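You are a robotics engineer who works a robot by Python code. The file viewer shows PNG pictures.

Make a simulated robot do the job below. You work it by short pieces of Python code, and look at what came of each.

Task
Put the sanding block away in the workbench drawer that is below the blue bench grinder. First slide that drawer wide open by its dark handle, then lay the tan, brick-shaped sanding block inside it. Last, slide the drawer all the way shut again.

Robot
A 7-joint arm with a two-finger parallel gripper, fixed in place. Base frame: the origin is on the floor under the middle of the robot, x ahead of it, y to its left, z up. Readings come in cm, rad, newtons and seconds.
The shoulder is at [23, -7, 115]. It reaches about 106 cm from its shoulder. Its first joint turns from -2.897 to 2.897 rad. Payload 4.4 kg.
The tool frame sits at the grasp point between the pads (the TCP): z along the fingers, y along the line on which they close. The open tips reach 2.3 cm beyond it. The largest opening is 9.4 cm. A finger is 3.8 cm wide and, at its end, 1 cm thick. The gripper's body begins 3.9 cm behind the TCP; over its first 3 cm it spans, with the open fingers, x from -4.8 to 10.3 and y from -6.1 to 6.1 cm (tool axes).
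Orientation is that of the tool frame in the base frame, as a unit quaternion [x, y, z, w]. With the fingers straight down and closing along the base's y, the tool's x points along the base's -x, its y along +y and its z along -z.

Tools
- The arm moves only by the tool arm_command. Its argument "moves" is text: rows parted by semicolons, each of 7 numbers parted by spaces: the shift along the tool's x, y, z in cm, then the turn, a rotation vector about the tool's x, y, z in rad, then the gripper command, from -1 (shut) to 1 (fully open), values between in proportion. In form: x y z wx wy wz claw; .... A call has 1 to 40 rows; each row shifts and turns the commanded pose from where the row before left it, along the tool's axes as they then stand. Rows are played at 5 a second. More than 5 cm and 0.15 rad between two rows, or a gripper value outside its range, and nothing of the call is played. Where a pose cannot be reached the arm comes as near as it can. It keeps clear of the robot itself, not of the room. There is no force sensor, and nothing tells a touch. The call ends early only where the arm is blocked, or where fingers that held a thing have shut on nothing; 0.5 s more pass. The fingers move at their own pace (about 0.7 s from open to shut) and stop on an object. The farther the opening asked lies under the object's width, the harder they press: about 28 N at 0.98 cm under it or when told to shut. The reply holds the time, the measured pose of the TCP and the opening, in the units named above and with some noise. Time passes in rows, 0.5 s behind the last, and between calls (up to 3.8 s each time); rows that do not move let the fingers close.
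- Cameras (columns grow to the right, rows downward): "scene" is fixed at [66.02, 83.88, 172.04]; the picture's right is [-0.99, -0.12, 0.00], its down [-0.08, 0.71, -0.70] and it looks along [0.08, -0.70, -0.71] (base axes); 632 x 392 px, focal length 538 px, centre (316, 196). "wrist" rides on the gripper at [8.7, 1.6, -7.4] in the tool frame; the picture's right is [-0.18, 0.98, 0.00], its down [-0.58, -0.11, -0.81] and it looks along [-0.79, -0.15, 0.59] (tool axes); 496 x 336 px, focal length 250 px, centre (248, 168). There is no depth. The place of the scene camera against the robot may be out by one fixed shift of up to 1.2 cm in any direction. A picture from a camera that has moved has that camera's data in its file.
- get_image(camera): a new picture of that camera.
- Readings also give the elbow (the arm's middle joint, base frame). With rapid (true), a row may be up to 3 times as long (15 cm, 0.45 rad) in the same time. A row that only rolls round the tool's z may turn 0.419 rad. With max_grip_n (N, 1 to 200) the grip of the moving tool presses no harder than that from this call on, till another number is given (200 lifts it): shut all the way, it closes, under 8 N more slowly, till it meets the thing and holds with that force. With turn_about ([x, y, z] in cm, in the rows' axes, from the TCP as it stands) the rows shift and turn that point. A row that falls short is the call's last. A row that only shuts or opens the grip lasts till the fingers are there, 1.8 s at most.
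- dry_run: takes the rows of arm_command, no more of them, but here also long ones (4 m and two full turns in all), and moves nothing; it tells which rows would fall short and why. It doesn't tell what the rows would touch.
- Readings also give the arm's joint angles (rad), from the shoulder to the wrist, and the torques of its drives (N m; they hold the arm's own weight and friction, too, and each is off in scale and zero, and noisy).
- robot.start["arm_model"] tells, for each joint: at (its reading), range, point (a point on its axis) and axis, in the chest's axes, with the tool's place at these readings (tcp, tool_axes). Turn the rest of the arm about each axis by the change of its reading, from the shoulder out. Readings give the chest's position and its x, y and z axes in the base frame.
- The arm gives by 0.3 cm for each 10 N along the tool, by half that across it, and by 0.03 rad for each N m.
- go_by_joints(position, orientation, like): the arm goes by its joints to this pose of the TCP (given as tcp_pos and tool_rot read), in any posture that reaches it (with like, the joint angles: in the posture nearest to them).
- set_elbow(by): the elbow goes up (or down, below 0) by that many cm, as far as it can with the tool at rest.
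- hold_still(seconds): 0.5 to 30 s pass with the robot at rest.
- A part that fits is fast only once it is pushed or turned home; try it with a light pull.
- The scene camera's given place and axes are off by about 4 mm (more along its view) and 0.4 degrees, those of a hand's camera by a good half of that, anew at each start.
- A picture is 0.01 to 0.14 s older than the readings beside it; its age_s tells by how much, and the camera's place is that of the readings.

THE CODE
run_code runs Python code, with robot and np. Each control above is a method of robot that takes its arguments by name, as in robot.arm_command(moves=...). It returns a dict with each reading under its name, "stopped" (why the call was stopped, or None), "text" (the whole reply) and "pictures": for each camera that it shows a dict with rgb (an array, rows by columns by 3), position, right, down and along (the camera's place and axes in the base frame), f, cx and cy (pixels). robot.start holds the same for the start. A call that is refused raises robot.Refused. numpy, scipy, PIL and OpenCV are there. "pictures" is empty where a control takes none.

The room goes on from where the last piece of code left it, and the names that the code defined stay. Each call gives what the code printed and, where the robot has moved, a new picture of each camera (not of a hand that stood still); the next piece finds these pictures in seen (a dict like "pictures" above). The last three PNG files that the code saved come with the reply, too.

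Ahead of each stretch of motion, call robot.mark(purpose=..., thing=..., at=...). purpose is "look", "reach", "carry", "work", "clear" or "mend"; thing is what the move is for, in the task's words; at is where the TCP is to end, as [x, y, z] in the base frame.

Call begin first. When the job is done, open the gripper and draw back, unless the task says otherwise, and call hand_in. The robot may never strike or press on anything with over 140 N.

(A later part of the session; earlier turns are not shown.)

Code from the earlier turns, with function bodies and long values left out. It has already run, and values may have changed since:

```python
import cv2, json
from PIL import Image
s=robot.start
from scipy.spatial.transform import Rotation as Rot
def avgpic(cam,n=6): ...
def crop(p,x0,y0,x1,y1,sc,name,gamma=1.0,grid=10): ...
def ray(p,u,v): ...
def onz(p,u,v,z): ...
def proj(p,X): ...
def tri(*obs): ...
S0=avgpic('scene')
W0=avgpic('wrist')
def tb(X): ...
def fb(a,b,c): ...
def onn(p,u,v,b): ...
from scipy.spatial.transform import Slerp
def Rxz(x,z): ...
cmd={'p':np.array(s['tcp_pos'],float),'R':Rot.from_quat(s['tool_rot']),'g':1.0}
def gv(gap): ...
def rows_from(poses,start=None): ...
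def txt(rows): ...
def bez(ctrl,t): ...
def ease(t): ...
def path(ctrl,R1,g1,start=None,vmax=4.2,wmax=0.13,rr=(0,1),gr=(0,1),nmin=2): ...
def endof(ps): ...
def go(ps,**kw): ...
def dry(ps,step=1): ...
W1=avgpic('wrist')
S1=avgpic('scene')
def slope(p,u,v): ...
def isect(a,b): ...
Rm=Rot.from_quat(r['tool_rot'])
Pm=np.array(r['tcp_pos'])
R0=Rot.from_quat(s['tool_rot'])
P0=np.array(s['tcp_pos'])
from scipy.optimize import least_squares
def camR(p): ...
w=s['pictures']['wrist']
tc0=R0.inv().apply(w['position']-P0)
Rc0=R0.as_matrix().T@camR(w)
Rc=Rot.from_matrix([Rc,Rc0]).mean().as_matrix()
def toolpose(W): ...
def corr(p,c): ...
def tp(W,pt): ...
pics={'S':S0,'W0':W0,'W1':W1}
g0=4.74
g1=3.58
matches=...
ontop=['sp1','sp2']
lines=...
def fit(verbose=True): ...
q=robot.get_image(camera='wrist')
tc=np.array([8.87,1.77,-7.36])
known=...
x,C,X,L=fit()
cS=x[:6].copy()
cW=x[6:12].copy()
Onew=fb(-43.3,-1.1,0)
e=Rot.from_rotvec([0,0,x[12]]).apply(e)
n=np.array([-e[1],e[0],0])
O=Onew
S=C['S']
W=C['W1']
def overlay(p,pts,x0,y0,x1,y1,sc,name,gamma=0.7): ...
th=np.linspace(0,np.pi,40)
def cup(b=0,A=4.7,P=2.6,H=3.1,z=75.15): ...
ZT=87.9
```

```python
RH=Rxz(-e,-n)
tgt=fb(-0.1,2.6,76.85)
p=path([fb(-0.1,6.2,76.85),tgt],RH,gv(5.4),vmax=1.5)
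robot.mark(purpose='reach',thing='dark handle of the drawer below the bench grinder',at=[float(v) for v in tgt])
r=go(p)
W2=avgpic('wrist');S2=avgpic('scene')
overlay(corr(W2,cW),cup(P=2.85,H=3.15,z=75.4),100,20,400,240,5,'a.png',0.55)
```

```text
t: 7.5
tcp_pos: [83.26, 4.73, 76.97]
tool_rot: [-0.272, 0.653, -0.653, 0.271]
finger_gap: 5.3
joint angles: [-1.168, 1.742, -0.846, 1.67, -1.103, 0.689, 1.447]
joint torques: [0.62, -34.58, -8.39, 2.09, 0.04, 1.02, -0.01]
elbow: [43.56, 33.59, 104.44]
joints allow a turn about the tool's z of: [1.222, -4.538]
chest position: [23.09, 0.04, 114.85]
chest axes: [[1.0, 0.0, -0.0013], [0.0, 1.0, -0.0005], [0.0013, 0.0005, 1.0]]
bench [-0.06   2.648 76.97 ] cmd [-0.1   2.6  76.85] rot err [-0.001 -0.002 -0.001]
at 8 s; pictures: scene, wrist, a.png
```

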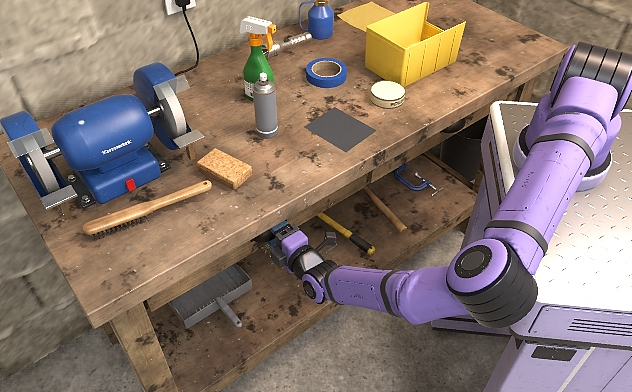

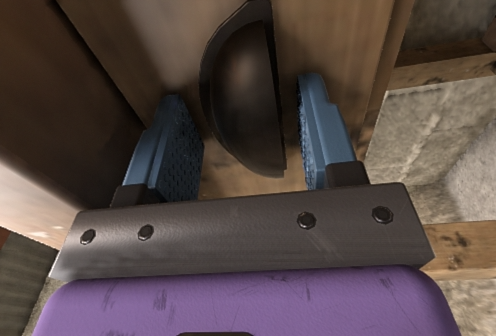

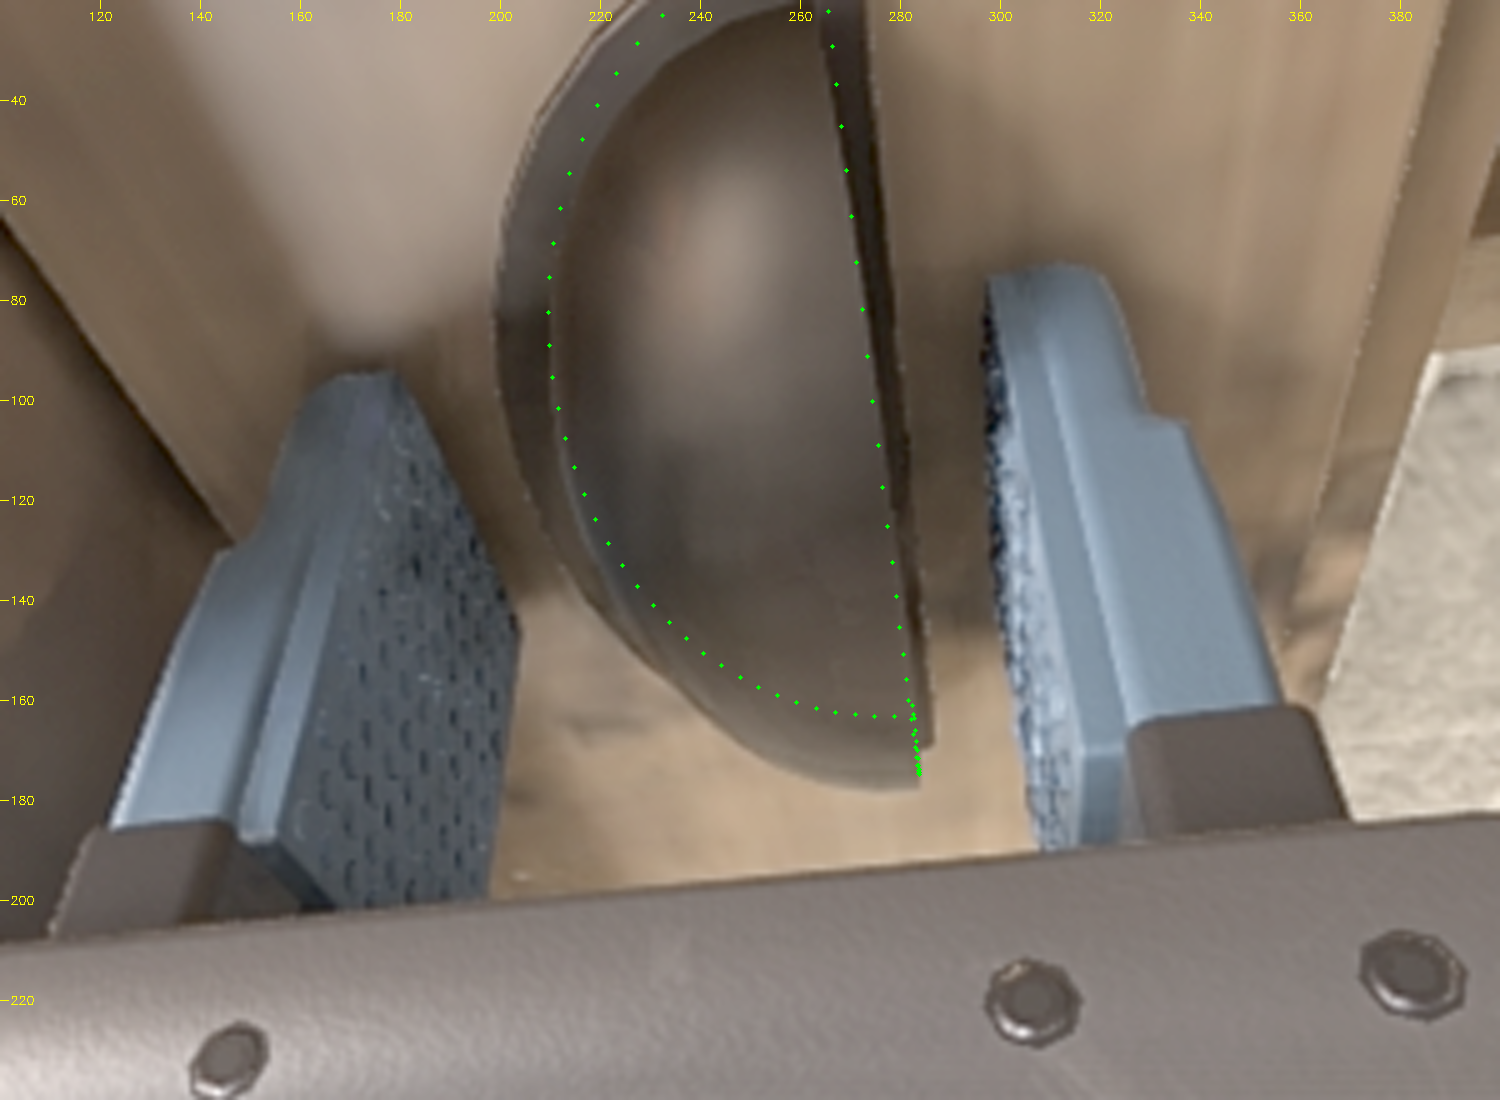

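```python
r=go([(cmd['p'],cmd['R'],-1.0)])
W3=avgpic('wrist')
overlay(corr(W3,cW),cup(P=2.85,H=3.15,z=75.4),100,20,400,240,4,'a.png',0.55)
```

```text
t: 8.7
tcp_pos: [83.24, 4.73, 76.92]
tool_rot: [-0.271, 0.653, -0.653, 0.271]
finger_gap: 3.37
joint angles: [-1.168, 1.744, -0.845, 1.67, -1.101, 0.693, 1.449]
joint torques: [0.68, -39.03, -11.09, 2.45, 0.23, 2.77, -0.08]
elbow: [43.56, 33.59, 104.44]
joints allow a turn about the tool's z of: [1.222, -4.538]
chest position: [23.13, 0.01, 114.96]
chest axes: [[1.0, 0.0, -0.0016], [0.0, 1.0, -0.0005], [0.0016, 0.0005, 1.0]]
bench [-0.075  2.662 76.92 ] cmd [-0.1   2.6  76.85] rot err [ 0. -0.  0.]
at 9 s; pictures: scene, wrist, a.png
```

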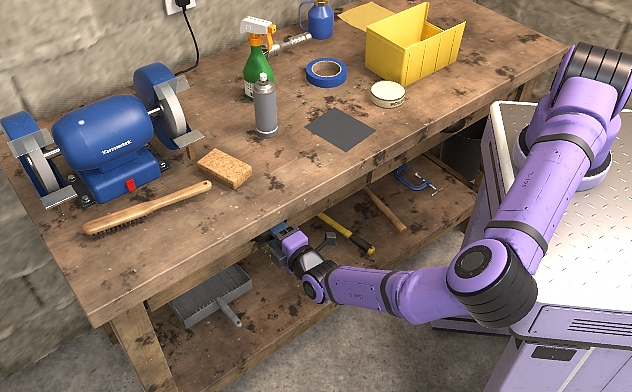

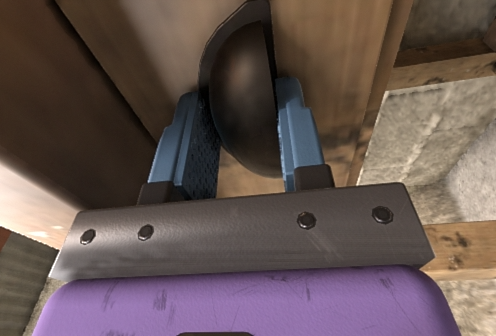

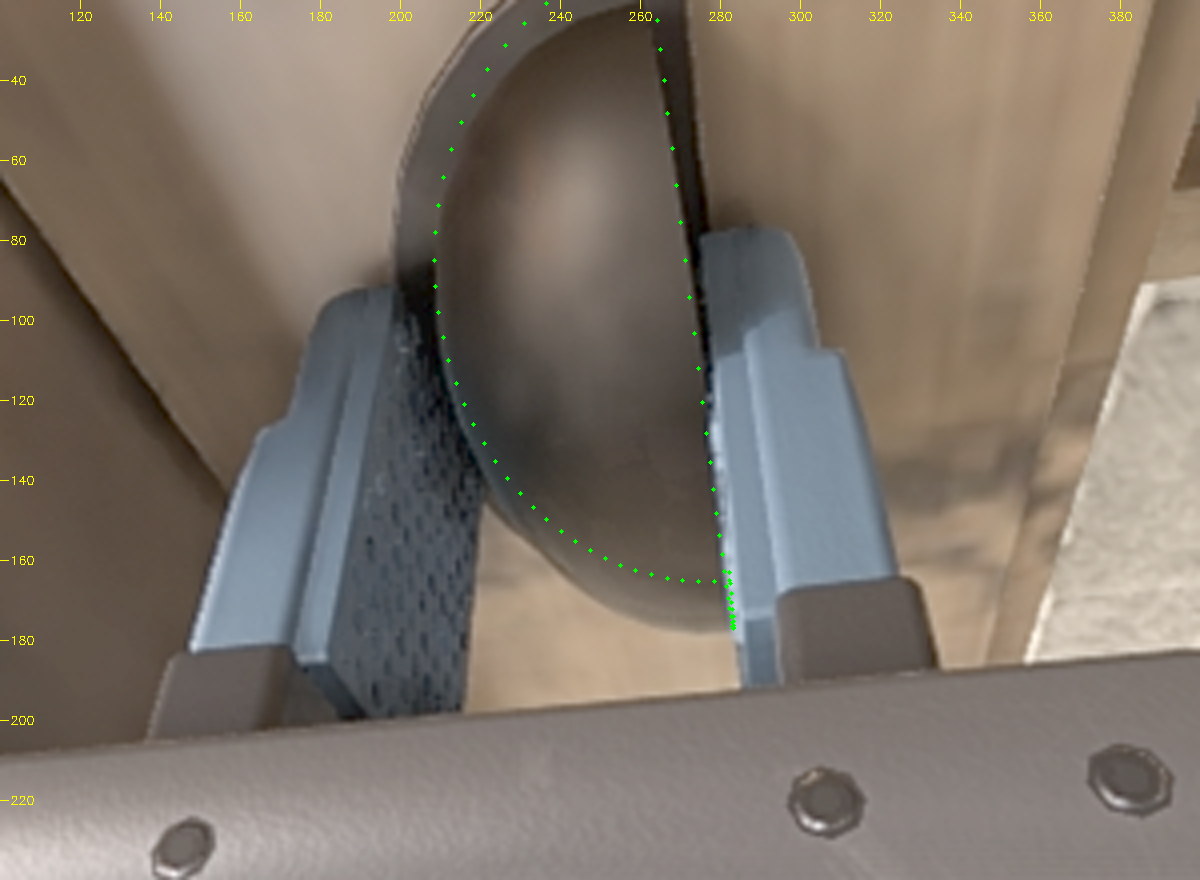

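```python
tgt=fb(-0.1,2.6+24,76.8)
p=path([tgt],RH,-1.0,vmax=2.0)
dry(p)
robot.mark(purpose='work',thing='drawer below the bench grinder, by its dark handle',at=[float(v) for v in tgt])
r=go(p)
W4=avgpic('wrist');S4=avgpic('scene')
crop(S4,100,130,560,392,3,'a.png',0.8,20)
```

```text
every row is in reach
t: 12.5
tcp_pos: [66.36, 21.31, 76.93]
tool_rot: [0.269, -0.652, 0.655, -0.272]
finger_gap: 3.33
joint angles: [-1.454, 1.578, -0.6, 1.724, -0.871, 1.011, 1.307]
joint torques: [-3.55, -39.95, -6.24, 0.23, -0.01, 2.36, 0.23]
elbow: [30.78, 39.14, 111.45]
joints allow a turn about the tool's z of: [2.094, -4.538]
chest position: [23.12, 0.03, 114.97]
chest axes: [[1.0, -0.0001, -0.0014], [0.0001, 1.0, -0.0007], [0.0014, 0.0007, 1.0]]
bench [-0.261 26.322 76.93 ] cmd [-0.1 26.6 76.8] rot err [0.006 0.002 0.002]
at 12 s; pictures: scene, wrist, a.png
```

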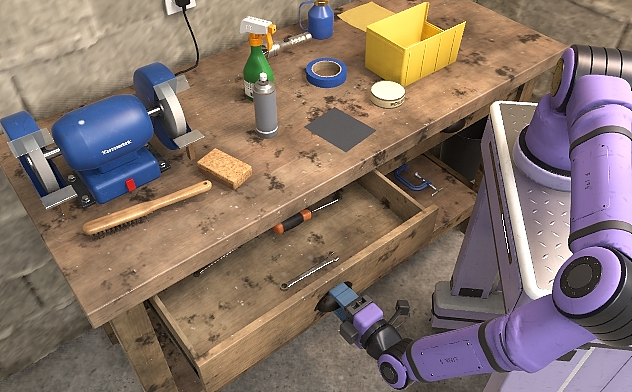

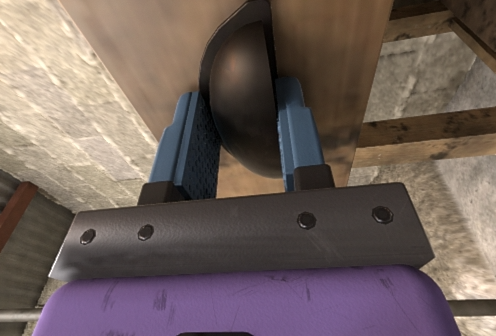

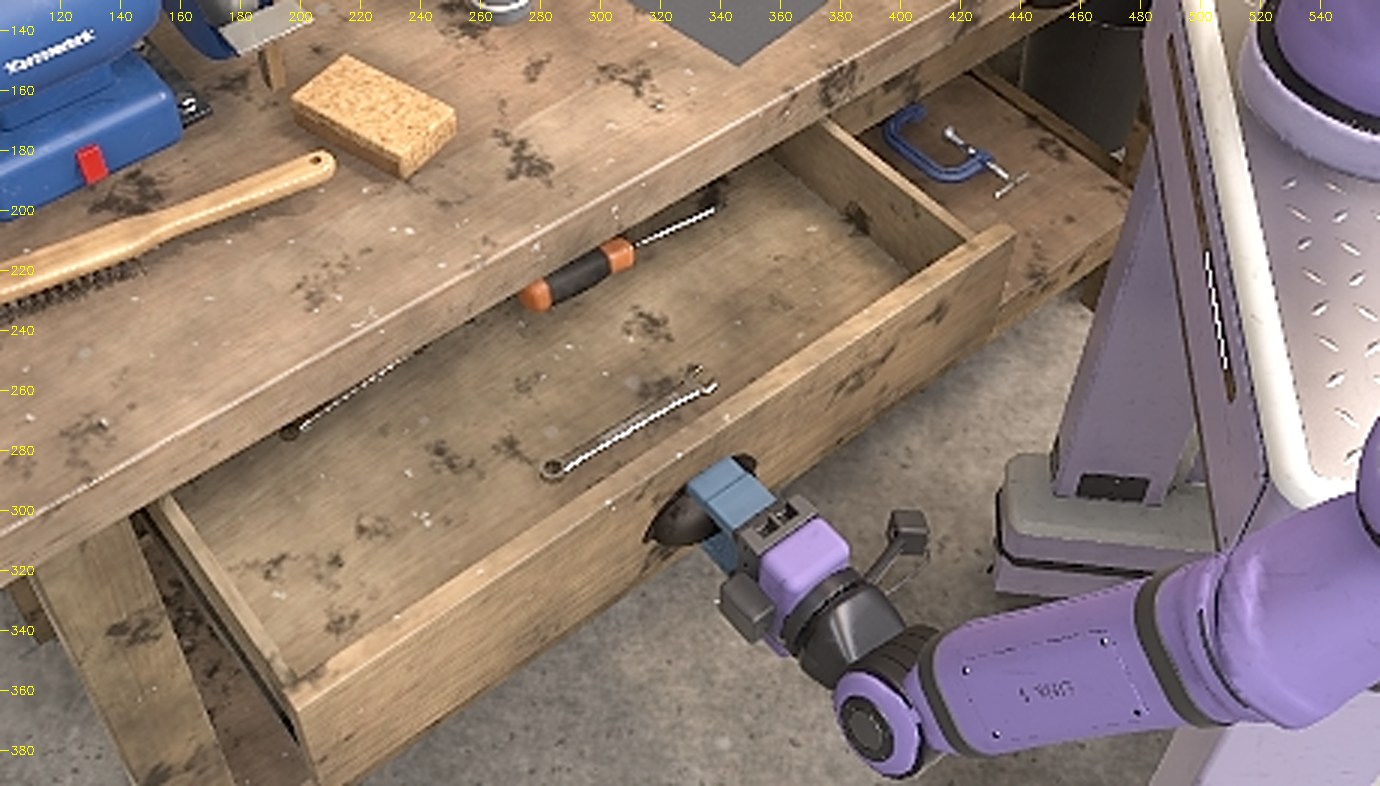

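```python
am=s['arm_model']
def fk(q):
    P=np.array(am['point'],float);A=np.array(am['axis'],float);T=np.array(am['tcp'],float);M=np.array(am['tool_axes'],float)
    for i in range(7):
        R=Rot.from_rotvec(A[i]/np.linalg.norm(A[i])*(q[i]-am['at'][i]))
        P[i+1:]=P[i]+R.apply(P[i+1:]-P[i]) if i<6 else P[i+1:]
        if i<6: A[i+1:]=R.apply(A[i+1:])
        T=P[i]+R.apply(T-P[i]);M=R.apply(M)
    c=np.array(s['chest position']);return P+c,A,T+c,M
def jac(q):
    P,A,T,M=fk(q);return np.vstack([np.cross(A,(T-P)/100).T,A.T])
J=jac(r['joint angles']);print('torque per N of pull',J[:3].T@n,'per N along e',J[:3].T@e)
S=corr(S4,cS)
print('back edge',tb(onz(S,220,52,ZT)),tb(onz(S,70,110,ZT)))
print('front top R',tb(onn(S,438.5,208,23.7)),'L',tb(onn(S,198.5,366.5,23.7)),'bot R',tb(onn(S,431,241.5,23.7)))
for z in [90,93,95,97]: print(z,onz(S,490,105,z),onz(S,525,290,z),onz(S,510,101,z),onz(S,545,300,z))
print('foot',onz(S,432,328,0),onz(S,480,333,0))
crop(S4,400,80,632,392,4,'a.png',0.9,20)
```

```text
torque per N of pull [-0.507 -0.235  0.294 -0.247 -0.     0.001 -0.   ] per N along e [-0.106 -0.298 -0.235 -0.433 -0.145 -0.047  0.   ]
back edge [-22.676 -55.998  87.9  ] [ 22.316 -55.539  87.9  ]
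front top R [-30.693  23.7    82.582] L [31.24  23.7   82.876] bot R [-31.025  23.7    70.423]
90 [ 33.629 -32.755  90.   ] [33.566 23.805 90.   ] [ 28.324 -35.13   90.   ] [30.339 25.575 90.   ]
93 [ 34.796 -28.475  93.   ] [34.735 26.008 93.   ] [ 29.685 -30.763  93.   ] [31.626 27.713 93.   ]
95 [ 35.573 -25.622  95.   ] [35.514 27.477 95.   ] [ 30.592 -27.851  95.   ] [32.484 29.138 95.   ]
97 [ 36.351 -22.769  97.   ] [36.293 28.946 97.   ] [ 31.5  -24.94  97.  ] [33.342 30.564 97.   ]
foot [ 34.397 -21.631   0.   ] [ 17.404 -21.593   0.   ]
at 12 s; pictures: a.png
```

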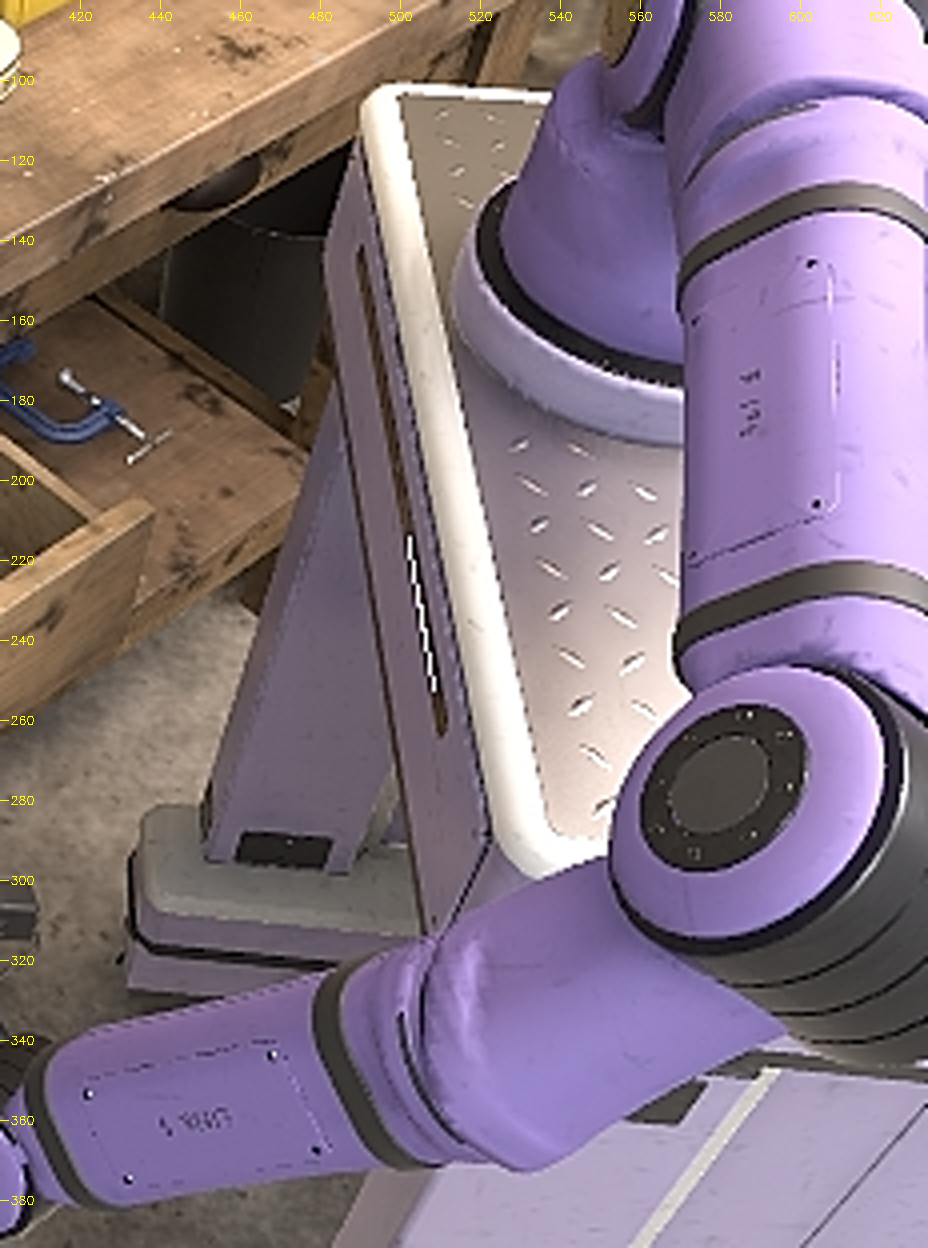

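```python
robot.mark(purpose='work',thing='drawer below the bench grinder, by its dark handle',at=[float(v) for v in fb(-0.3,37.1,76.8)])
dry(path([fb(-0.3,37.1,76.8)],RH,-1.0))
for b in np.arange(26.6+1.5,37.2,1.5):
    a=-0.2-0.005*(b-26.6)
    ps=[(fb(a,b-0.75,76.8),RH,-1.0),(fb(a,b,76.8),RH,-1.0)]
    r=robot.arm_command(moves=txt(rows_from(ps)));cmd.update(endof(ps))
    m=tb(r['tcp_pos']);F=(r['joint torques'][0]-0.65)/(jac(r['joint angles'])[:3,0]@n)
    print(round(b,1),m,'lag',round(b-m[1],2),'F',round(F,1),r['finger_gap'],r['stopped'],r['joint torques'])
    if r['stopped'] or F>18 or b-m[1]>0.65 or r['finger_gap']<3.15: break
W5=avgpic('wrist');S5=avgpic('scene')
crop(S5,100,130,560,392,3,'a.png',0.8,20)
```

```text
every row is in reach
28.1 [-0.097 27.941 76.95 ] lag 0.16 F 7.0 3.33 None [-2.92, -39.32, -4.67, 1.6, 0.37, 2.48, 0.19]
29.6 [-0.144 29.518 76.91 ] lag 0.08 F 7.1 3.33 None [-2.94, -39.59, -5.89, 2.93, 0.66, 3.28, 0.31]
31.1 [-0.129 30.961 76.92 ] lag 0.14 F 7.7 3.33 None [-3.25, -41.94, -6.01, -0.15, -0.21, 3.14, 0.11]
32.6 [-0.148 32.495 76.91 ] lag 0.1 F 6.0 3.33 None [-2.39, -41.39, -5.72, 1.14, 0.28, 3.26, 0.08]
34.1 [-0.168 33.817 76.82 ] lag 0.28 F 9.2 3.33 None [-4.01, -39.55, -3.28, 1.41, 0.67, 2.57, 0.25]
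35.6 [-0.237 35.317 77.04 ] lag 0.28 F 8.3 3.33 None [-3.58, -39.78, -3.61, 0.63, 0.64, 2.86, 0.14]
37.1 [-0.03  36.823 77.   ] lag 0.28 F 7.3 3.33 None [-3.05, -41.46, -3.47, 2.14, 0.9, 3.68, 0.11]
at 18 s; pictures: scene, wrist, a.png
```

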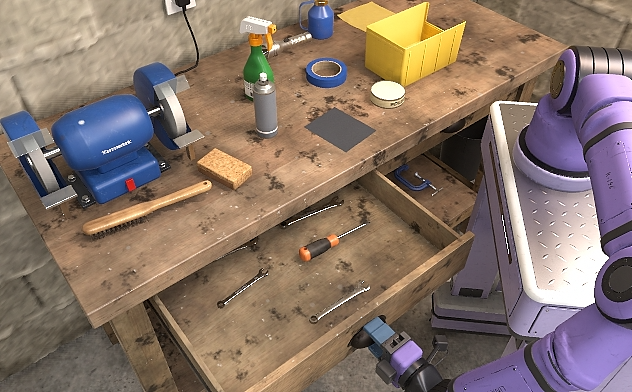

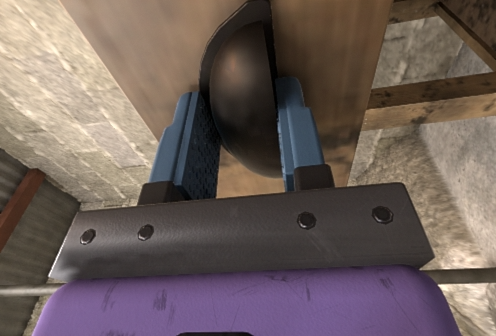

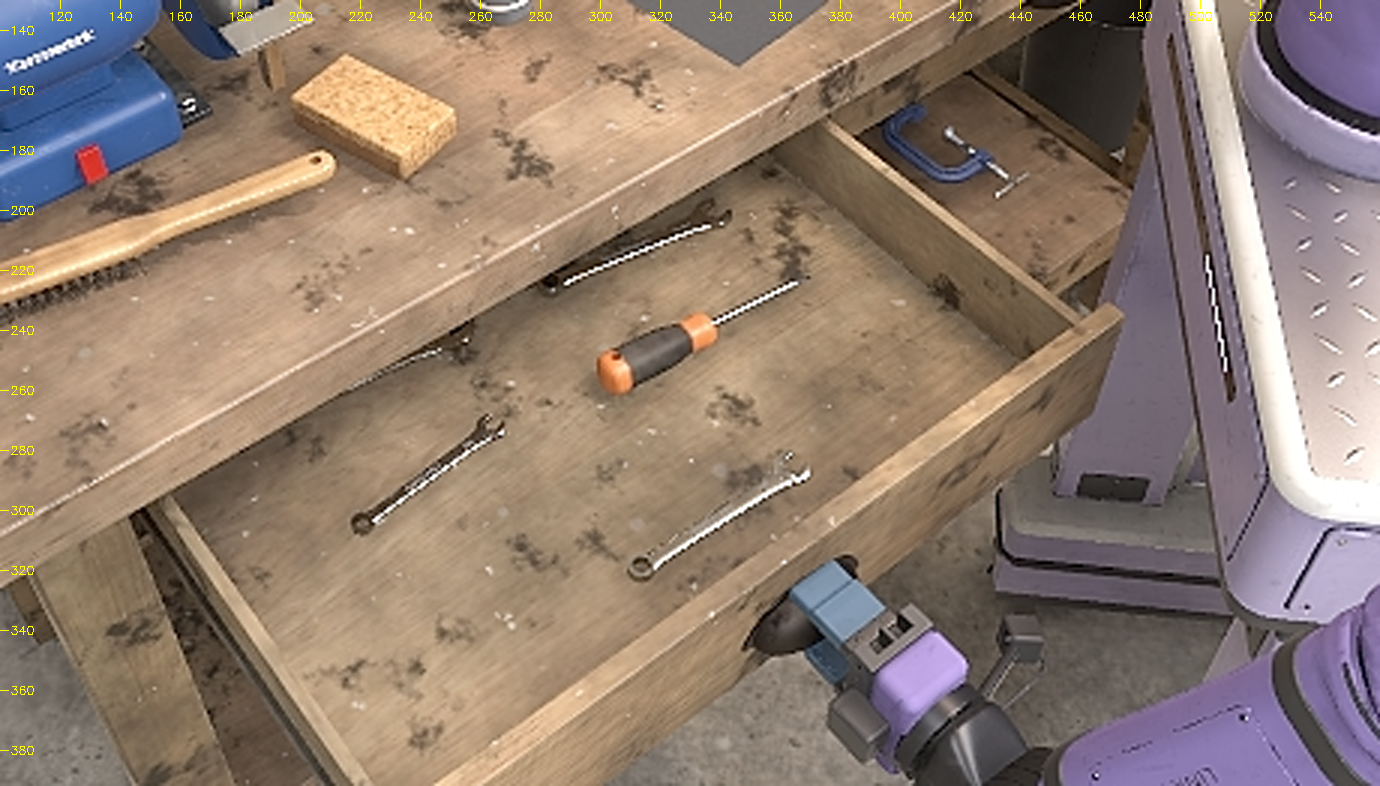

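```python
S=corr(S5,cS)
for z in [76,78,80,82,84,86]: print(z,onz(S,481,146,z),onz(S,508,326,z))
for z in [88,90,92,94]: print(z,onz(S,489.5,115,z),onz(S,522,288,z))
print('corner',onn(S,474.5,235.5,34.2),tb(onn(S,474.5,235.5,34.2)))
def ona(p,u,v,a):
    o,d=ray(p,u,v); return o+d*(a-(o-O)@e)/(d@e)
crop(S5,340,160,490,290,9,'a.png',0.8,10)
# spanner ring before/after 10.5 cm travel gives floor height
def shifted(p,d):
    q=dict(p);q['position']=p['position']+d;return q
S4c=shifted(corr(S4,cS),n*10.5)
crop(S4,270,245,350,300,12,'b.png',0.8,10);crop(S5,300,275,380,330,12,'c.png',0.8,10)
```

```text
76 [ 32.732 -33.28   76.   ] [32.878 22.796 76.   ]
78 [ 33.414 -30.833  78.   ] [33.557 24.071 78.   ]
80 [ 34.097 -28.387  80.   ] [34.237 25.346 80.   ]
82 [ 34.779 -25.94   82.   ] [34.916 26.621 82.   ]
84 [ 35.462 -23.493  84.   ] [35.596 27.896 84.   ]
86 [ 36.144 -21.046  86.   ] [36.275 29.171 86.   ]
88 [ 33.455 -31.238  88.   ] [33.275 21.946 88.   ]
90 [ 34.218 -28.489  90.   ] [34.042 23.424 90.   ]
92 [ 34.981 -25.74   92.   ] [34.81  24.902 92.   ]
94 [ 35.744 -22.992  94.   ] [35.577 26.38  94.   ]
corner [39.427  5.472 82.867] [-30.496  34.2    82.867]
at 18 s; pictures: a.png, b.png, c.png
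```

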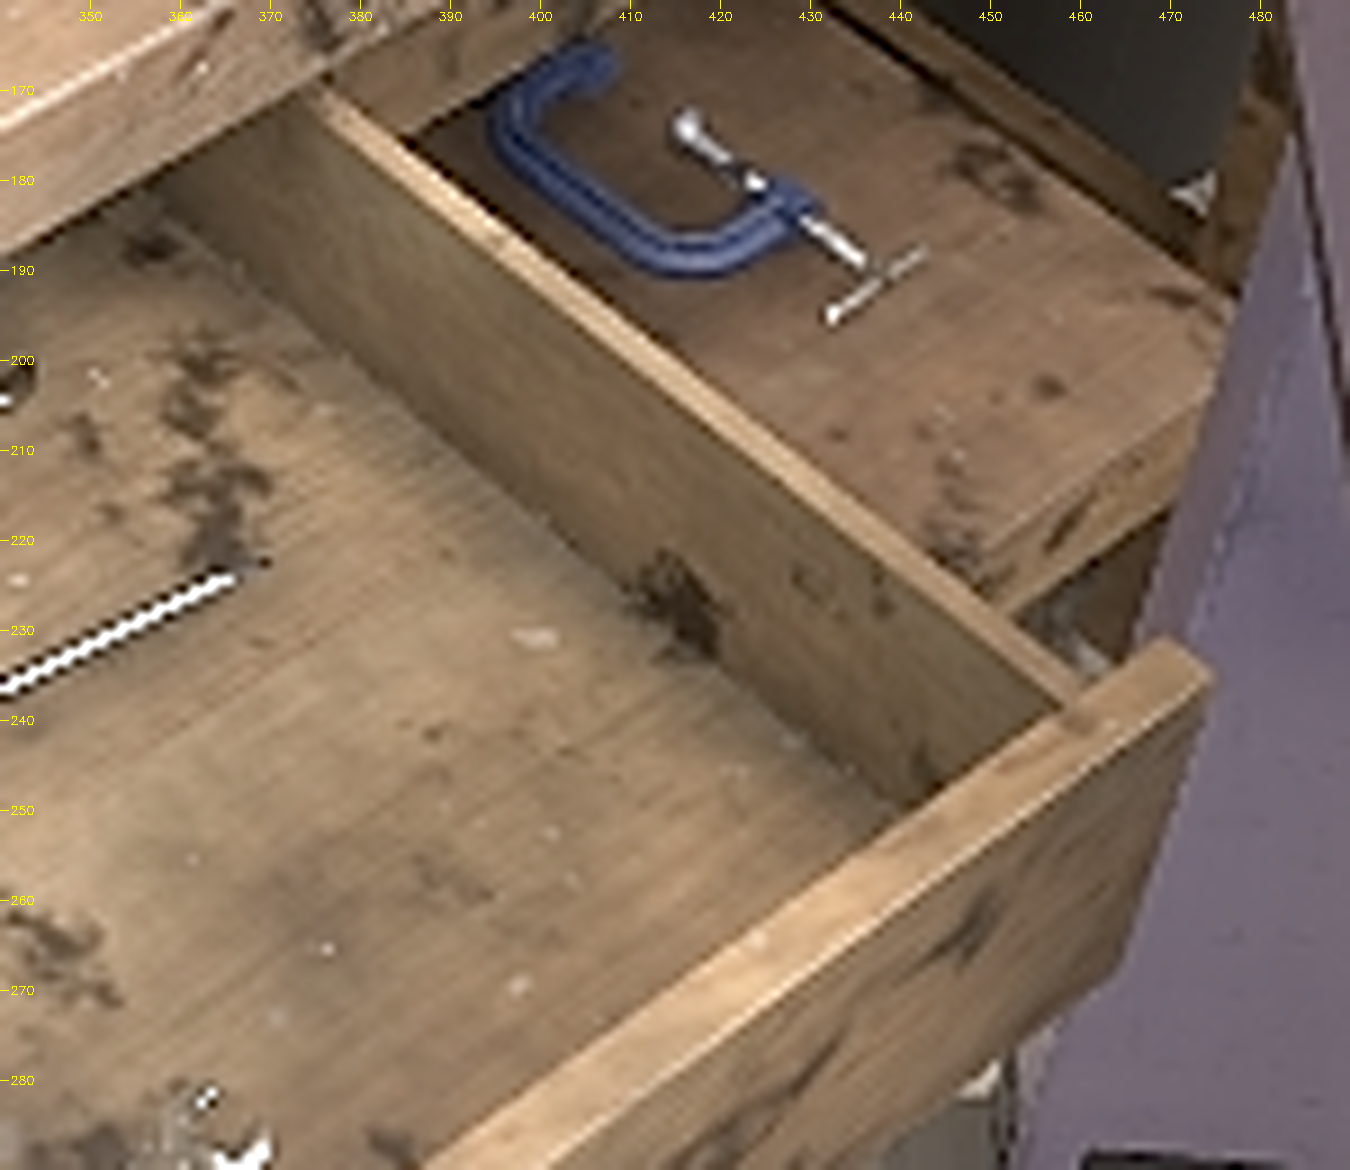

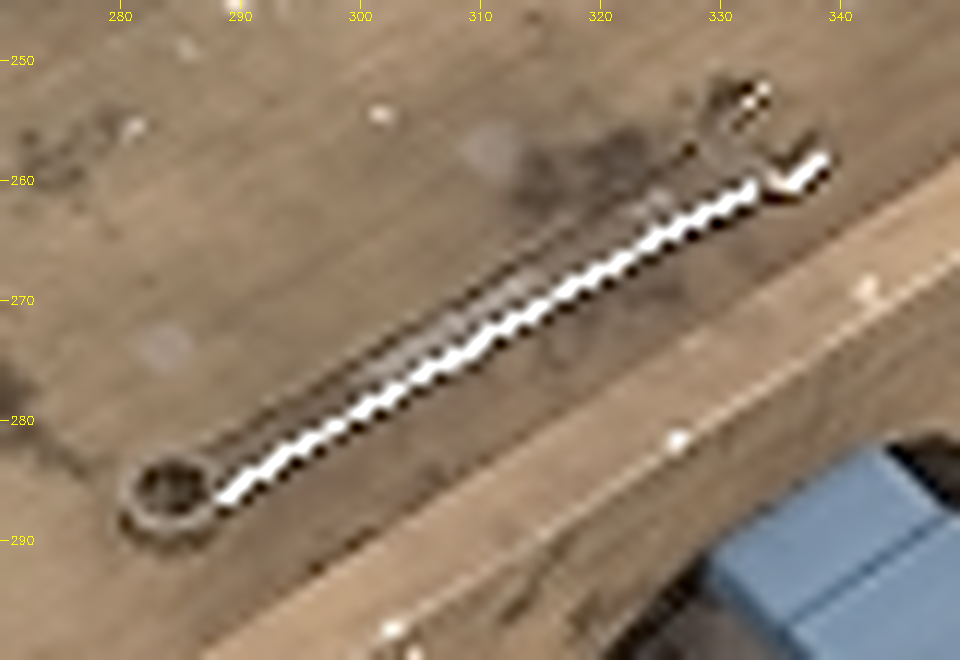

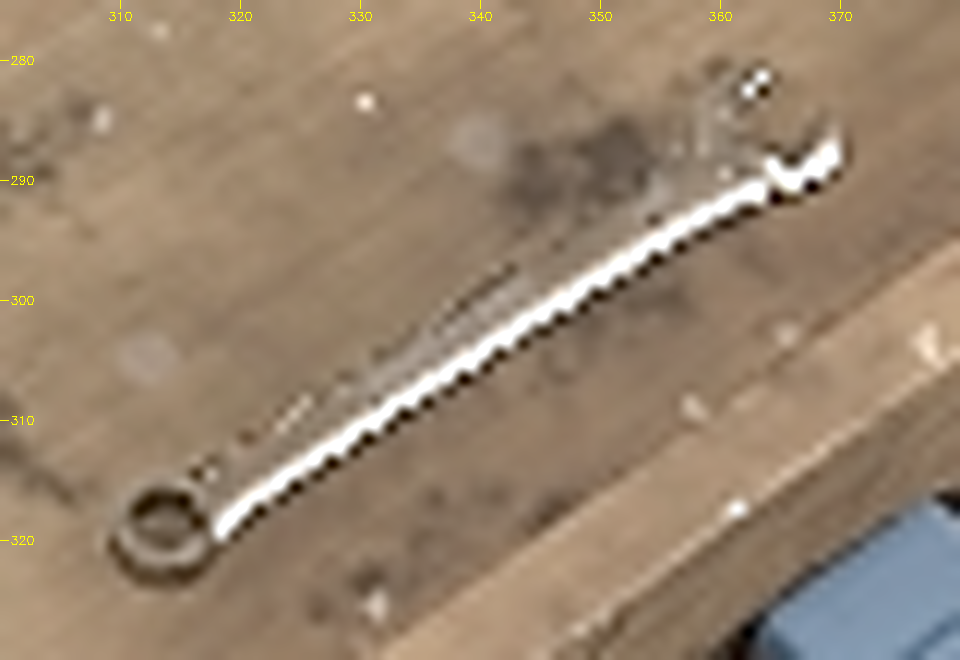

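```python
for a_,b_ in [((301.7,254.4),(330.4,283.5)),((281.2,255.5),(308.4,284.8)),((283.8,274),(312.3,304.8)),((326.5,281.7),(361.4,317.4))]:
    X_,rs=tri((S4c,*a_),(S,*b_));print(tb(X_),rs)
d=dry(path([fb(-0.25,40.1,76.8)],RH,-1.0))
if 'every row' in d['text']:
  robot.mark(purpose='work',thing='drawer below the bench grinder, by its dark handle',at=[float(v) for v in fb(-0.25,40.1,76.8)])
  for b in [38.6,40.1]:
    a=-0.25
    ps=[(fb(a,b-0.75,76.8),RH,-1.0),(fb(a,b,76.8),RH,-1.0)]
    r=robot.arm_command(moves=txt(rows_from(ps)));cmd.update(endof(ps))
    m=tb(r['tcp_pos']);F=(r['joint torques'][0]-0.65)/(jac(r['joint angles'])[:3,0]@n)
    print(round(b,1),m,'lag',round(b-m[1],2),'F',round(F,1),r['finger_gap'],r['stopped'],r['joint torques'])
    if r['stopped'] or F>18 or b-m[1]>0.65 or r['finger_gap']<3.15: break
print(r['text'])
W6=avgpic('wrist');S6=avgpic('scene')
crop(S6,100,130,560,392,3,'a.png',0.8,20)
```

```text
[-3.29  18.78  71.892] [0.01, 0.01]
[ 0.359 15.522 71.039] [0.04, 0.04]
[ 2.966 20.182 71.013] [0.01, 0.01]
[ 1.761 33.768 82.022] [0.0, 0.0]
every row is in reach
38.6 [-0.184 38.322 77.   ] lag 0.28 F 7.3 3.33 None [-3.07, -39.89, -2.55, -0.64, 0.8, 3.1, 0.08]
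40.1 [-0.183 39.92  76.93 ] lag 0.18 F 7.5 3.33 None [-3.17, -41.56, -3.3, -0.55, 0.44, 2.81, 0.17]
t: 19.1
tcp_pos: [56.79, 30.97, 76.93]
tool_rot: [0.27, -0.651, 0.655, -0.272]
finger_gap: 3.33
joint angles: [-1.574, 1.524, -0.489, 1.628, -0.749, 1.23, 1.225]
joint torques: [-3.17, -41.56, -3.3, -0.55, 0.44, 2.81, 0.17]
elbow: [24.91, 39.81, 113.71]
joints allow a turn about the tool's z of: [1.396, -4.538]
chest position: [23.22, 0.1, 114.93]
chest axes: [[1.0, -0.0001, -0.0014], [0.0001, 1.0, -0.001], [0.0014, 0.001, 1.0]]
at 19 s; pictures: scene, wrist, a.png
```

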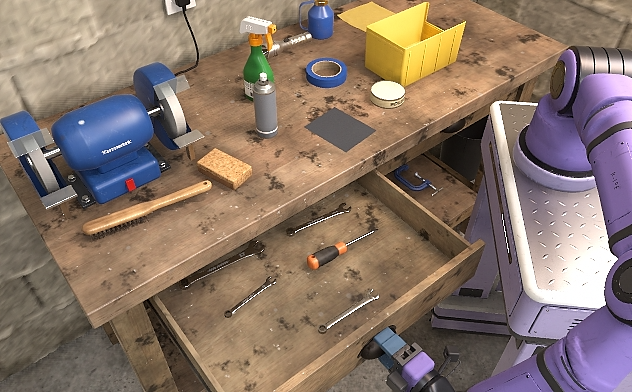

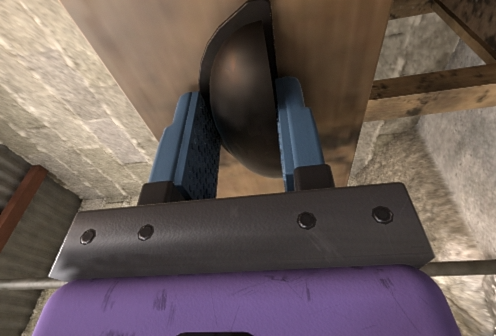

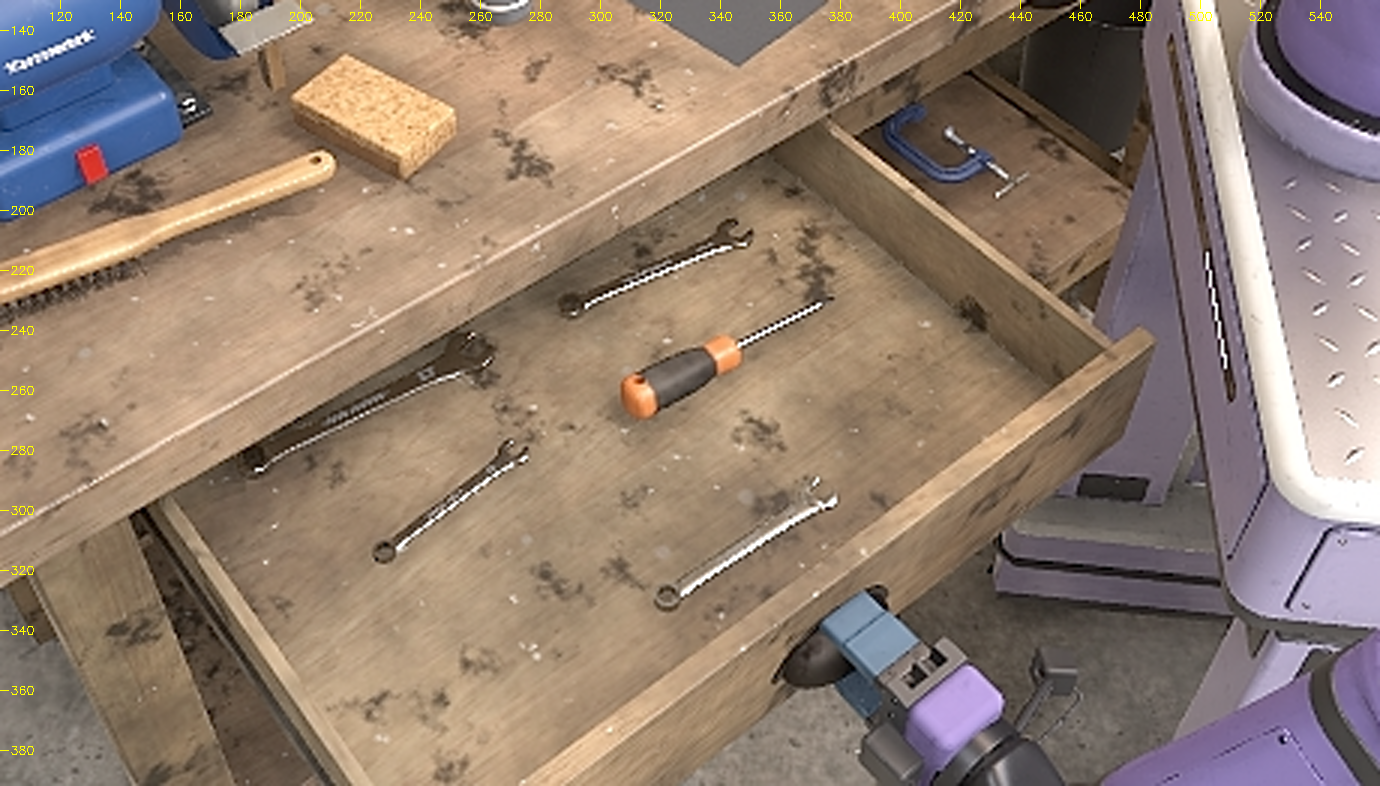

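```python
S=corr(S6,cS);D=37.27
cs=np.array([onz(S,u,v,90.7) for u,v in [(197,162.5),(215,147.5),(252,166),(234,181.5)]])
bc=cs.mean(0);bl=(cs[3]-cs[0]+cs[2]-cs[1])/2;print(tb(bc),np.linalg.norm(bl));bl/=np.linalg.norm(bl)
RB=Rxz(bl,[0,0,-1])
def inblock(X): return RB.inv().apply(X-bc)
for z in [89,90,91,92]: print('brush tip',z,inblock(onz(S,211,183,z)))
for z in [93,95,97]: print('rest',z,inblock(onz(S,204.5,136.5,z)),inblock(onz(S,180,148.5,z)))
print('rest post',inblock(onz(S,193,160,ZT)),'can',inblock(onz(S,267,131,ZT)))
def grip_pts(gap):
    P=[]
    for sy in (-1,1):
        for xx in (-1.9,0,1.9):
            for zz,t in ((2.3,1),(1,1),(0,1.5),(-2.3,1.7),(-3.9,1.7)):
                P+= [(xx,sy*gap/2,zz),(xx,sy*(gap/2+t),zz)]
        for xx in (-4.8,0,5,10.3):
            for zz in (-3.9,-6.9): P.append((xx,sy*6.1,zz))
    return np.array(P)
def boxd(Q,lo,hi): return np.linalg.norm(np.maximum(np.maximum(np.array(lo)-Q,Q-np.array(hi)),0),axis=1).min()
def clear(ps,D,extra=None):
    for P,R,g in ps:
        G=grip_pts((g+1)*4.7)
        if extra is not None: G=np.vstack([G,extra])
        Q=np.array([tb(v) for v in P+R.apply(G)])
        print(tb(P).round(1),'handle %.1f front %.1f top %.1f'%(boxd(Q,(-4.7,D,75.3),(4.7,D+2.9,78.6)),boxd(Q,(-31.3,D-2,70.7),(31.3,D,83)),boxd(Q,(-110,-56,83.2),(43,5.5,87.9))))
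pa=[(cmd['p'],RH,gv(6.0))]
pb=[(fb(-0.25,41.0,76.8),RH,gv(6.5)),(fb(-0.25,42.6,76.9),RH,gv(7)),(fb(-0.25,44.2,77.6),RH,gv(7.5))]
tgt=bc.copy();tgt[2]=97.5
def path2(ctrl,R1,g1,start,vmax=4.2,wmax=0.13,rr=(0,1),v0=0.25,v1=0.25,gr=(0,1)):
    c=[start['p']]+list(ctrl);ts=np.linspace(0,1,400);pts=np.array([bez(c,t) for t in ts]);Ls=np.r_[0,np.cumsum(np.linalg.norm(np.diff(pts,axis=0),axis=1))]
    sl=Slerp([0,1],Rot.concatenate([start['R'],R1]))
    for N in range(2,200):
        u=(np.arange(N)+0.5)/N;v=np.minimum(1,np.minimum(v0+u*4,v1+(1-u)*4));f=np.cumsum(v)/v.sum()
        ps=[(bez(c,np.interp(t*Ls[-1],Ls,ts)),sl(float(np.clip((t-rr[0])/(rr[1]-rr[0]),0,1))),start['g']+(g1-start['g'])*float(np.clip((t-gr[0])/(gr[1]-gr[0]),0,1))) for t in f]
        r=rows_from(ps,start)
        if np.linalg.norm(r[:,:3],axis=1).max()<=vmax and np.linalg.norm(r[:,3:6],axis=1).max()<=wmax: return ps
pc=path2([fb(0,49,88),fb(2,36,106),fb(3,-3,105),tgt],RB,gv(8.2),endof(pb),rr=(0.05,0.92),v0=0.4,gr=(0,0.05))
print(len(pc));clear(pa+pb+pc,D);dry(pa+pb+pc)
```

```text
[  3.555 -10.698  90.7  ] 10.85350466507159
brush tip 89 [0.276 5.015 1.7  ]
brush tip 90 [1.078 5.704 0.7  ]
brush tip 91 [ 1.88   6.393 -0.3  ]
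brush tip 92 [ 2.682  7.082 -1.3  ]
rest 93 [-8.005 -2.743 -2.3  ] [-9.623  3.475 -2.3  ]
rest 95 [-6.109 -1.098 -4.3  ] [-7.686  4.962 -4.3  ]
rest 97 [-4.214  0.547 -6.3  ] [-5.749  6.449 -6.3  ]
rest post [-9.197  0.923  2.8  ] can [ -1.673 -17.269   2.8  ]
20
[-0.2 40.1 76.8] handle 1.2 front 0.5 top 32.4
[-0.3 41.  76.8] handle 1.5 front 1.4 top 33.3
[-0.3 42.6 76.9] handle 1.8 front 3.0 top 34.8
[-0.3 44.2 77.6] handle 2.3 front 4.6 top 36.4
[-0.2 44.8 79.5] handle 2.4 front 5.3 top 37.0
[-0.1 45.  82.2] handle 2.6 front 5.5 top 37.0
[ 0.2 44.2 85.6] handle 2.8 front 4.9 top 35.9
[ 0.5 42.3 89. ] handle 4.9 front 3.5 top 33.9
[ 0.8 39.7 91.9] handle 7.5 front 3.7 top 31.5
[ 1.  36.6 94.4] handle 9.9 front 5.5 top 28.8
[ 1.3 33.2 96.4] handle 12.3 front 7.6 top 26.1
[ 1.5 29.6 98. ] handle 14.1 front 10.1 top 23.4
[ 1.8 25.9 99.3] handle 16.1 front 11.7 top 20.8
[  2.   22.1 100.4] handle 18.3 front 13.6 top 18.1
[  2.2  18.3 101.1] handle 20.7 front 15.9 top 15.5
[  2.4  14.4 101.7] handle 23.5 front 18.7 top 13.2
[  2.6  10.5 101.9] handle 26.5 front 21.8 top 11.5
[  2.8   6.5 102. ] handle 29.7 front 25.0 top 10.7
[  2.9   2.6 101.7] handle 33.1 front 28.5 top 10.4
[  3.1  -1.3 101.2] handle 36.5 front 32.0 top 10.4
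[  3.3  -4.9 100.4] handle 39.7 front 35.4 top 10.1
[ 3.4 -7.7 99.4] handle 41.5 front 37.3 top 9.2
[ 3.5 -9.6 98.4] handle 42.5 front 38.4 top 8.2
[  3.6 -10.7  97.5] handle 42.9 front 39.0 top 7.3
every row is in reach
at 19 s; pictures: scene, wrist
```

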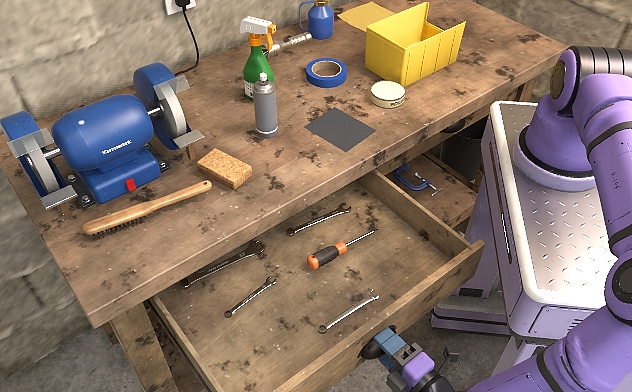

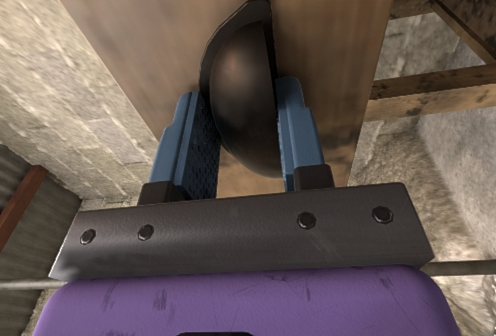

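```python
apost=tb(onz(S,192,159,ZT))[0];print(apost)
for nm,uv in [('rest front',(192,142.5)),('shield front',(175,94)),('wheel',(181,128))]:
    Xq=ona(S,*uv,apost);print(nm,tb(Xq),inblock(Xq))
print('L post',tb(onz(S,66,219,ZT)))
aL=tb(onz(S,66,218,ZT))[0]
for nm,uv in [('rest front',(61.5,202)),('shield front',(35,150))]:
    Xq=ona(S,*uv,aL);print(nm,tb(Xq))
crop(S6,0,50,290,240,5,'a.png',0.8,20)
```

```text
7.142494629188464
rest front [  7.142 -17.648  94.223] [-7.697  1.392 -3.523]
shield front [  7.142 -21.389 105.08 ] [-11.274   0.296 -14.38 ]
wheel [  7.142 -22.226  95.44 ] [-12.074   0.05   -4.74 ]
L post [ 36.978 -19.392  87.9  ]
rest front [ 36.874 -12.434  98.687]
shield front [ 36.874 -15.114 109.651]
at 19 s; pictures: a.png
```

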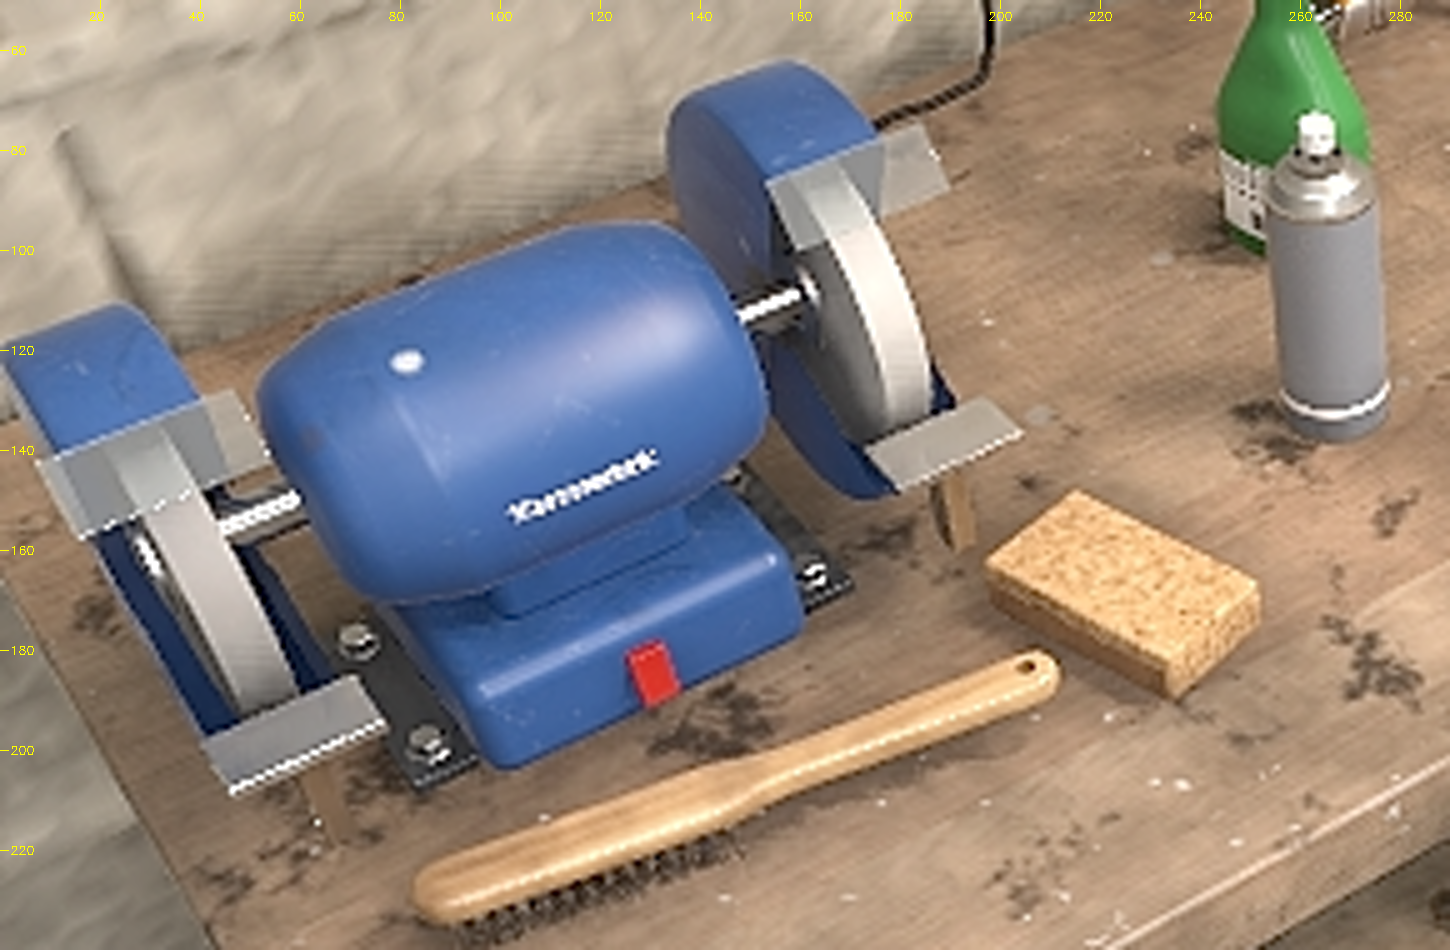

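```python
def intool(p,W):
    P,R=toolpose(W);q=dict(p);q['position']=R.T@(p['position']-P)
    for k in ['right','down','along']: q[k]=R.T@p[k]
    return q
T0=intool(corr(S0,cS),W0);T1=intool(corr(S1,cS),W1)
print(tri((T0,508,263),(T1,295,286.5)),tri((T0,499,282),(T1,285.5,276)),tri((T0,503,245),(T1,295,279.5)))
ZF=72.1
for nm,uv in [('sd butt',(311,266)),('sd butt2',(317,268)),('sd tip',(377,229)),('sp front ring',(322,329)),('sp front jaw',(374,294)),('sp left ring',(228,314)),('sp left jaw',(273,280)),('rear',(290,232)),('rear2',(260,246)),('wall R',(400,215))]:
    print(nm,tb(onz(S,*uv,ZF+0.3)))
print('wall L',tb(onz(S,190,340,81)))
```

```text
(array([-4.54 ,  1.017, -8.032]), [0.06, 0.06]) (array([-4.557,  0.956, -4.496]), [0.01, 0.01]) (array([-4.602, -1.543, -7.982]), [0.07, 0.07])
sd butt [-2.666 12.578 72.4  ]
sd butt2 [-3.39  13.869 72.4  ]
sd tip [-22.157  13.768  72.4  ]
sp front ring [ 5.566 26.732 72.4  ]
sp front jaw [-8.786 27.1   72.4  ]
sp left ring [18.935 11.577 72.4  ]
sp left jaw [ 6.391 10.359 72.4  ]
rear [-4.984  1.426 72.4  ]
rear2 [ 3.157  0.516 72.4  ]
wall R [-29.813  13.954  72.4  ]
wall L [29.568 17.098 81.   ]
at 19 s; pictures: none, as the robot has not moved
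```

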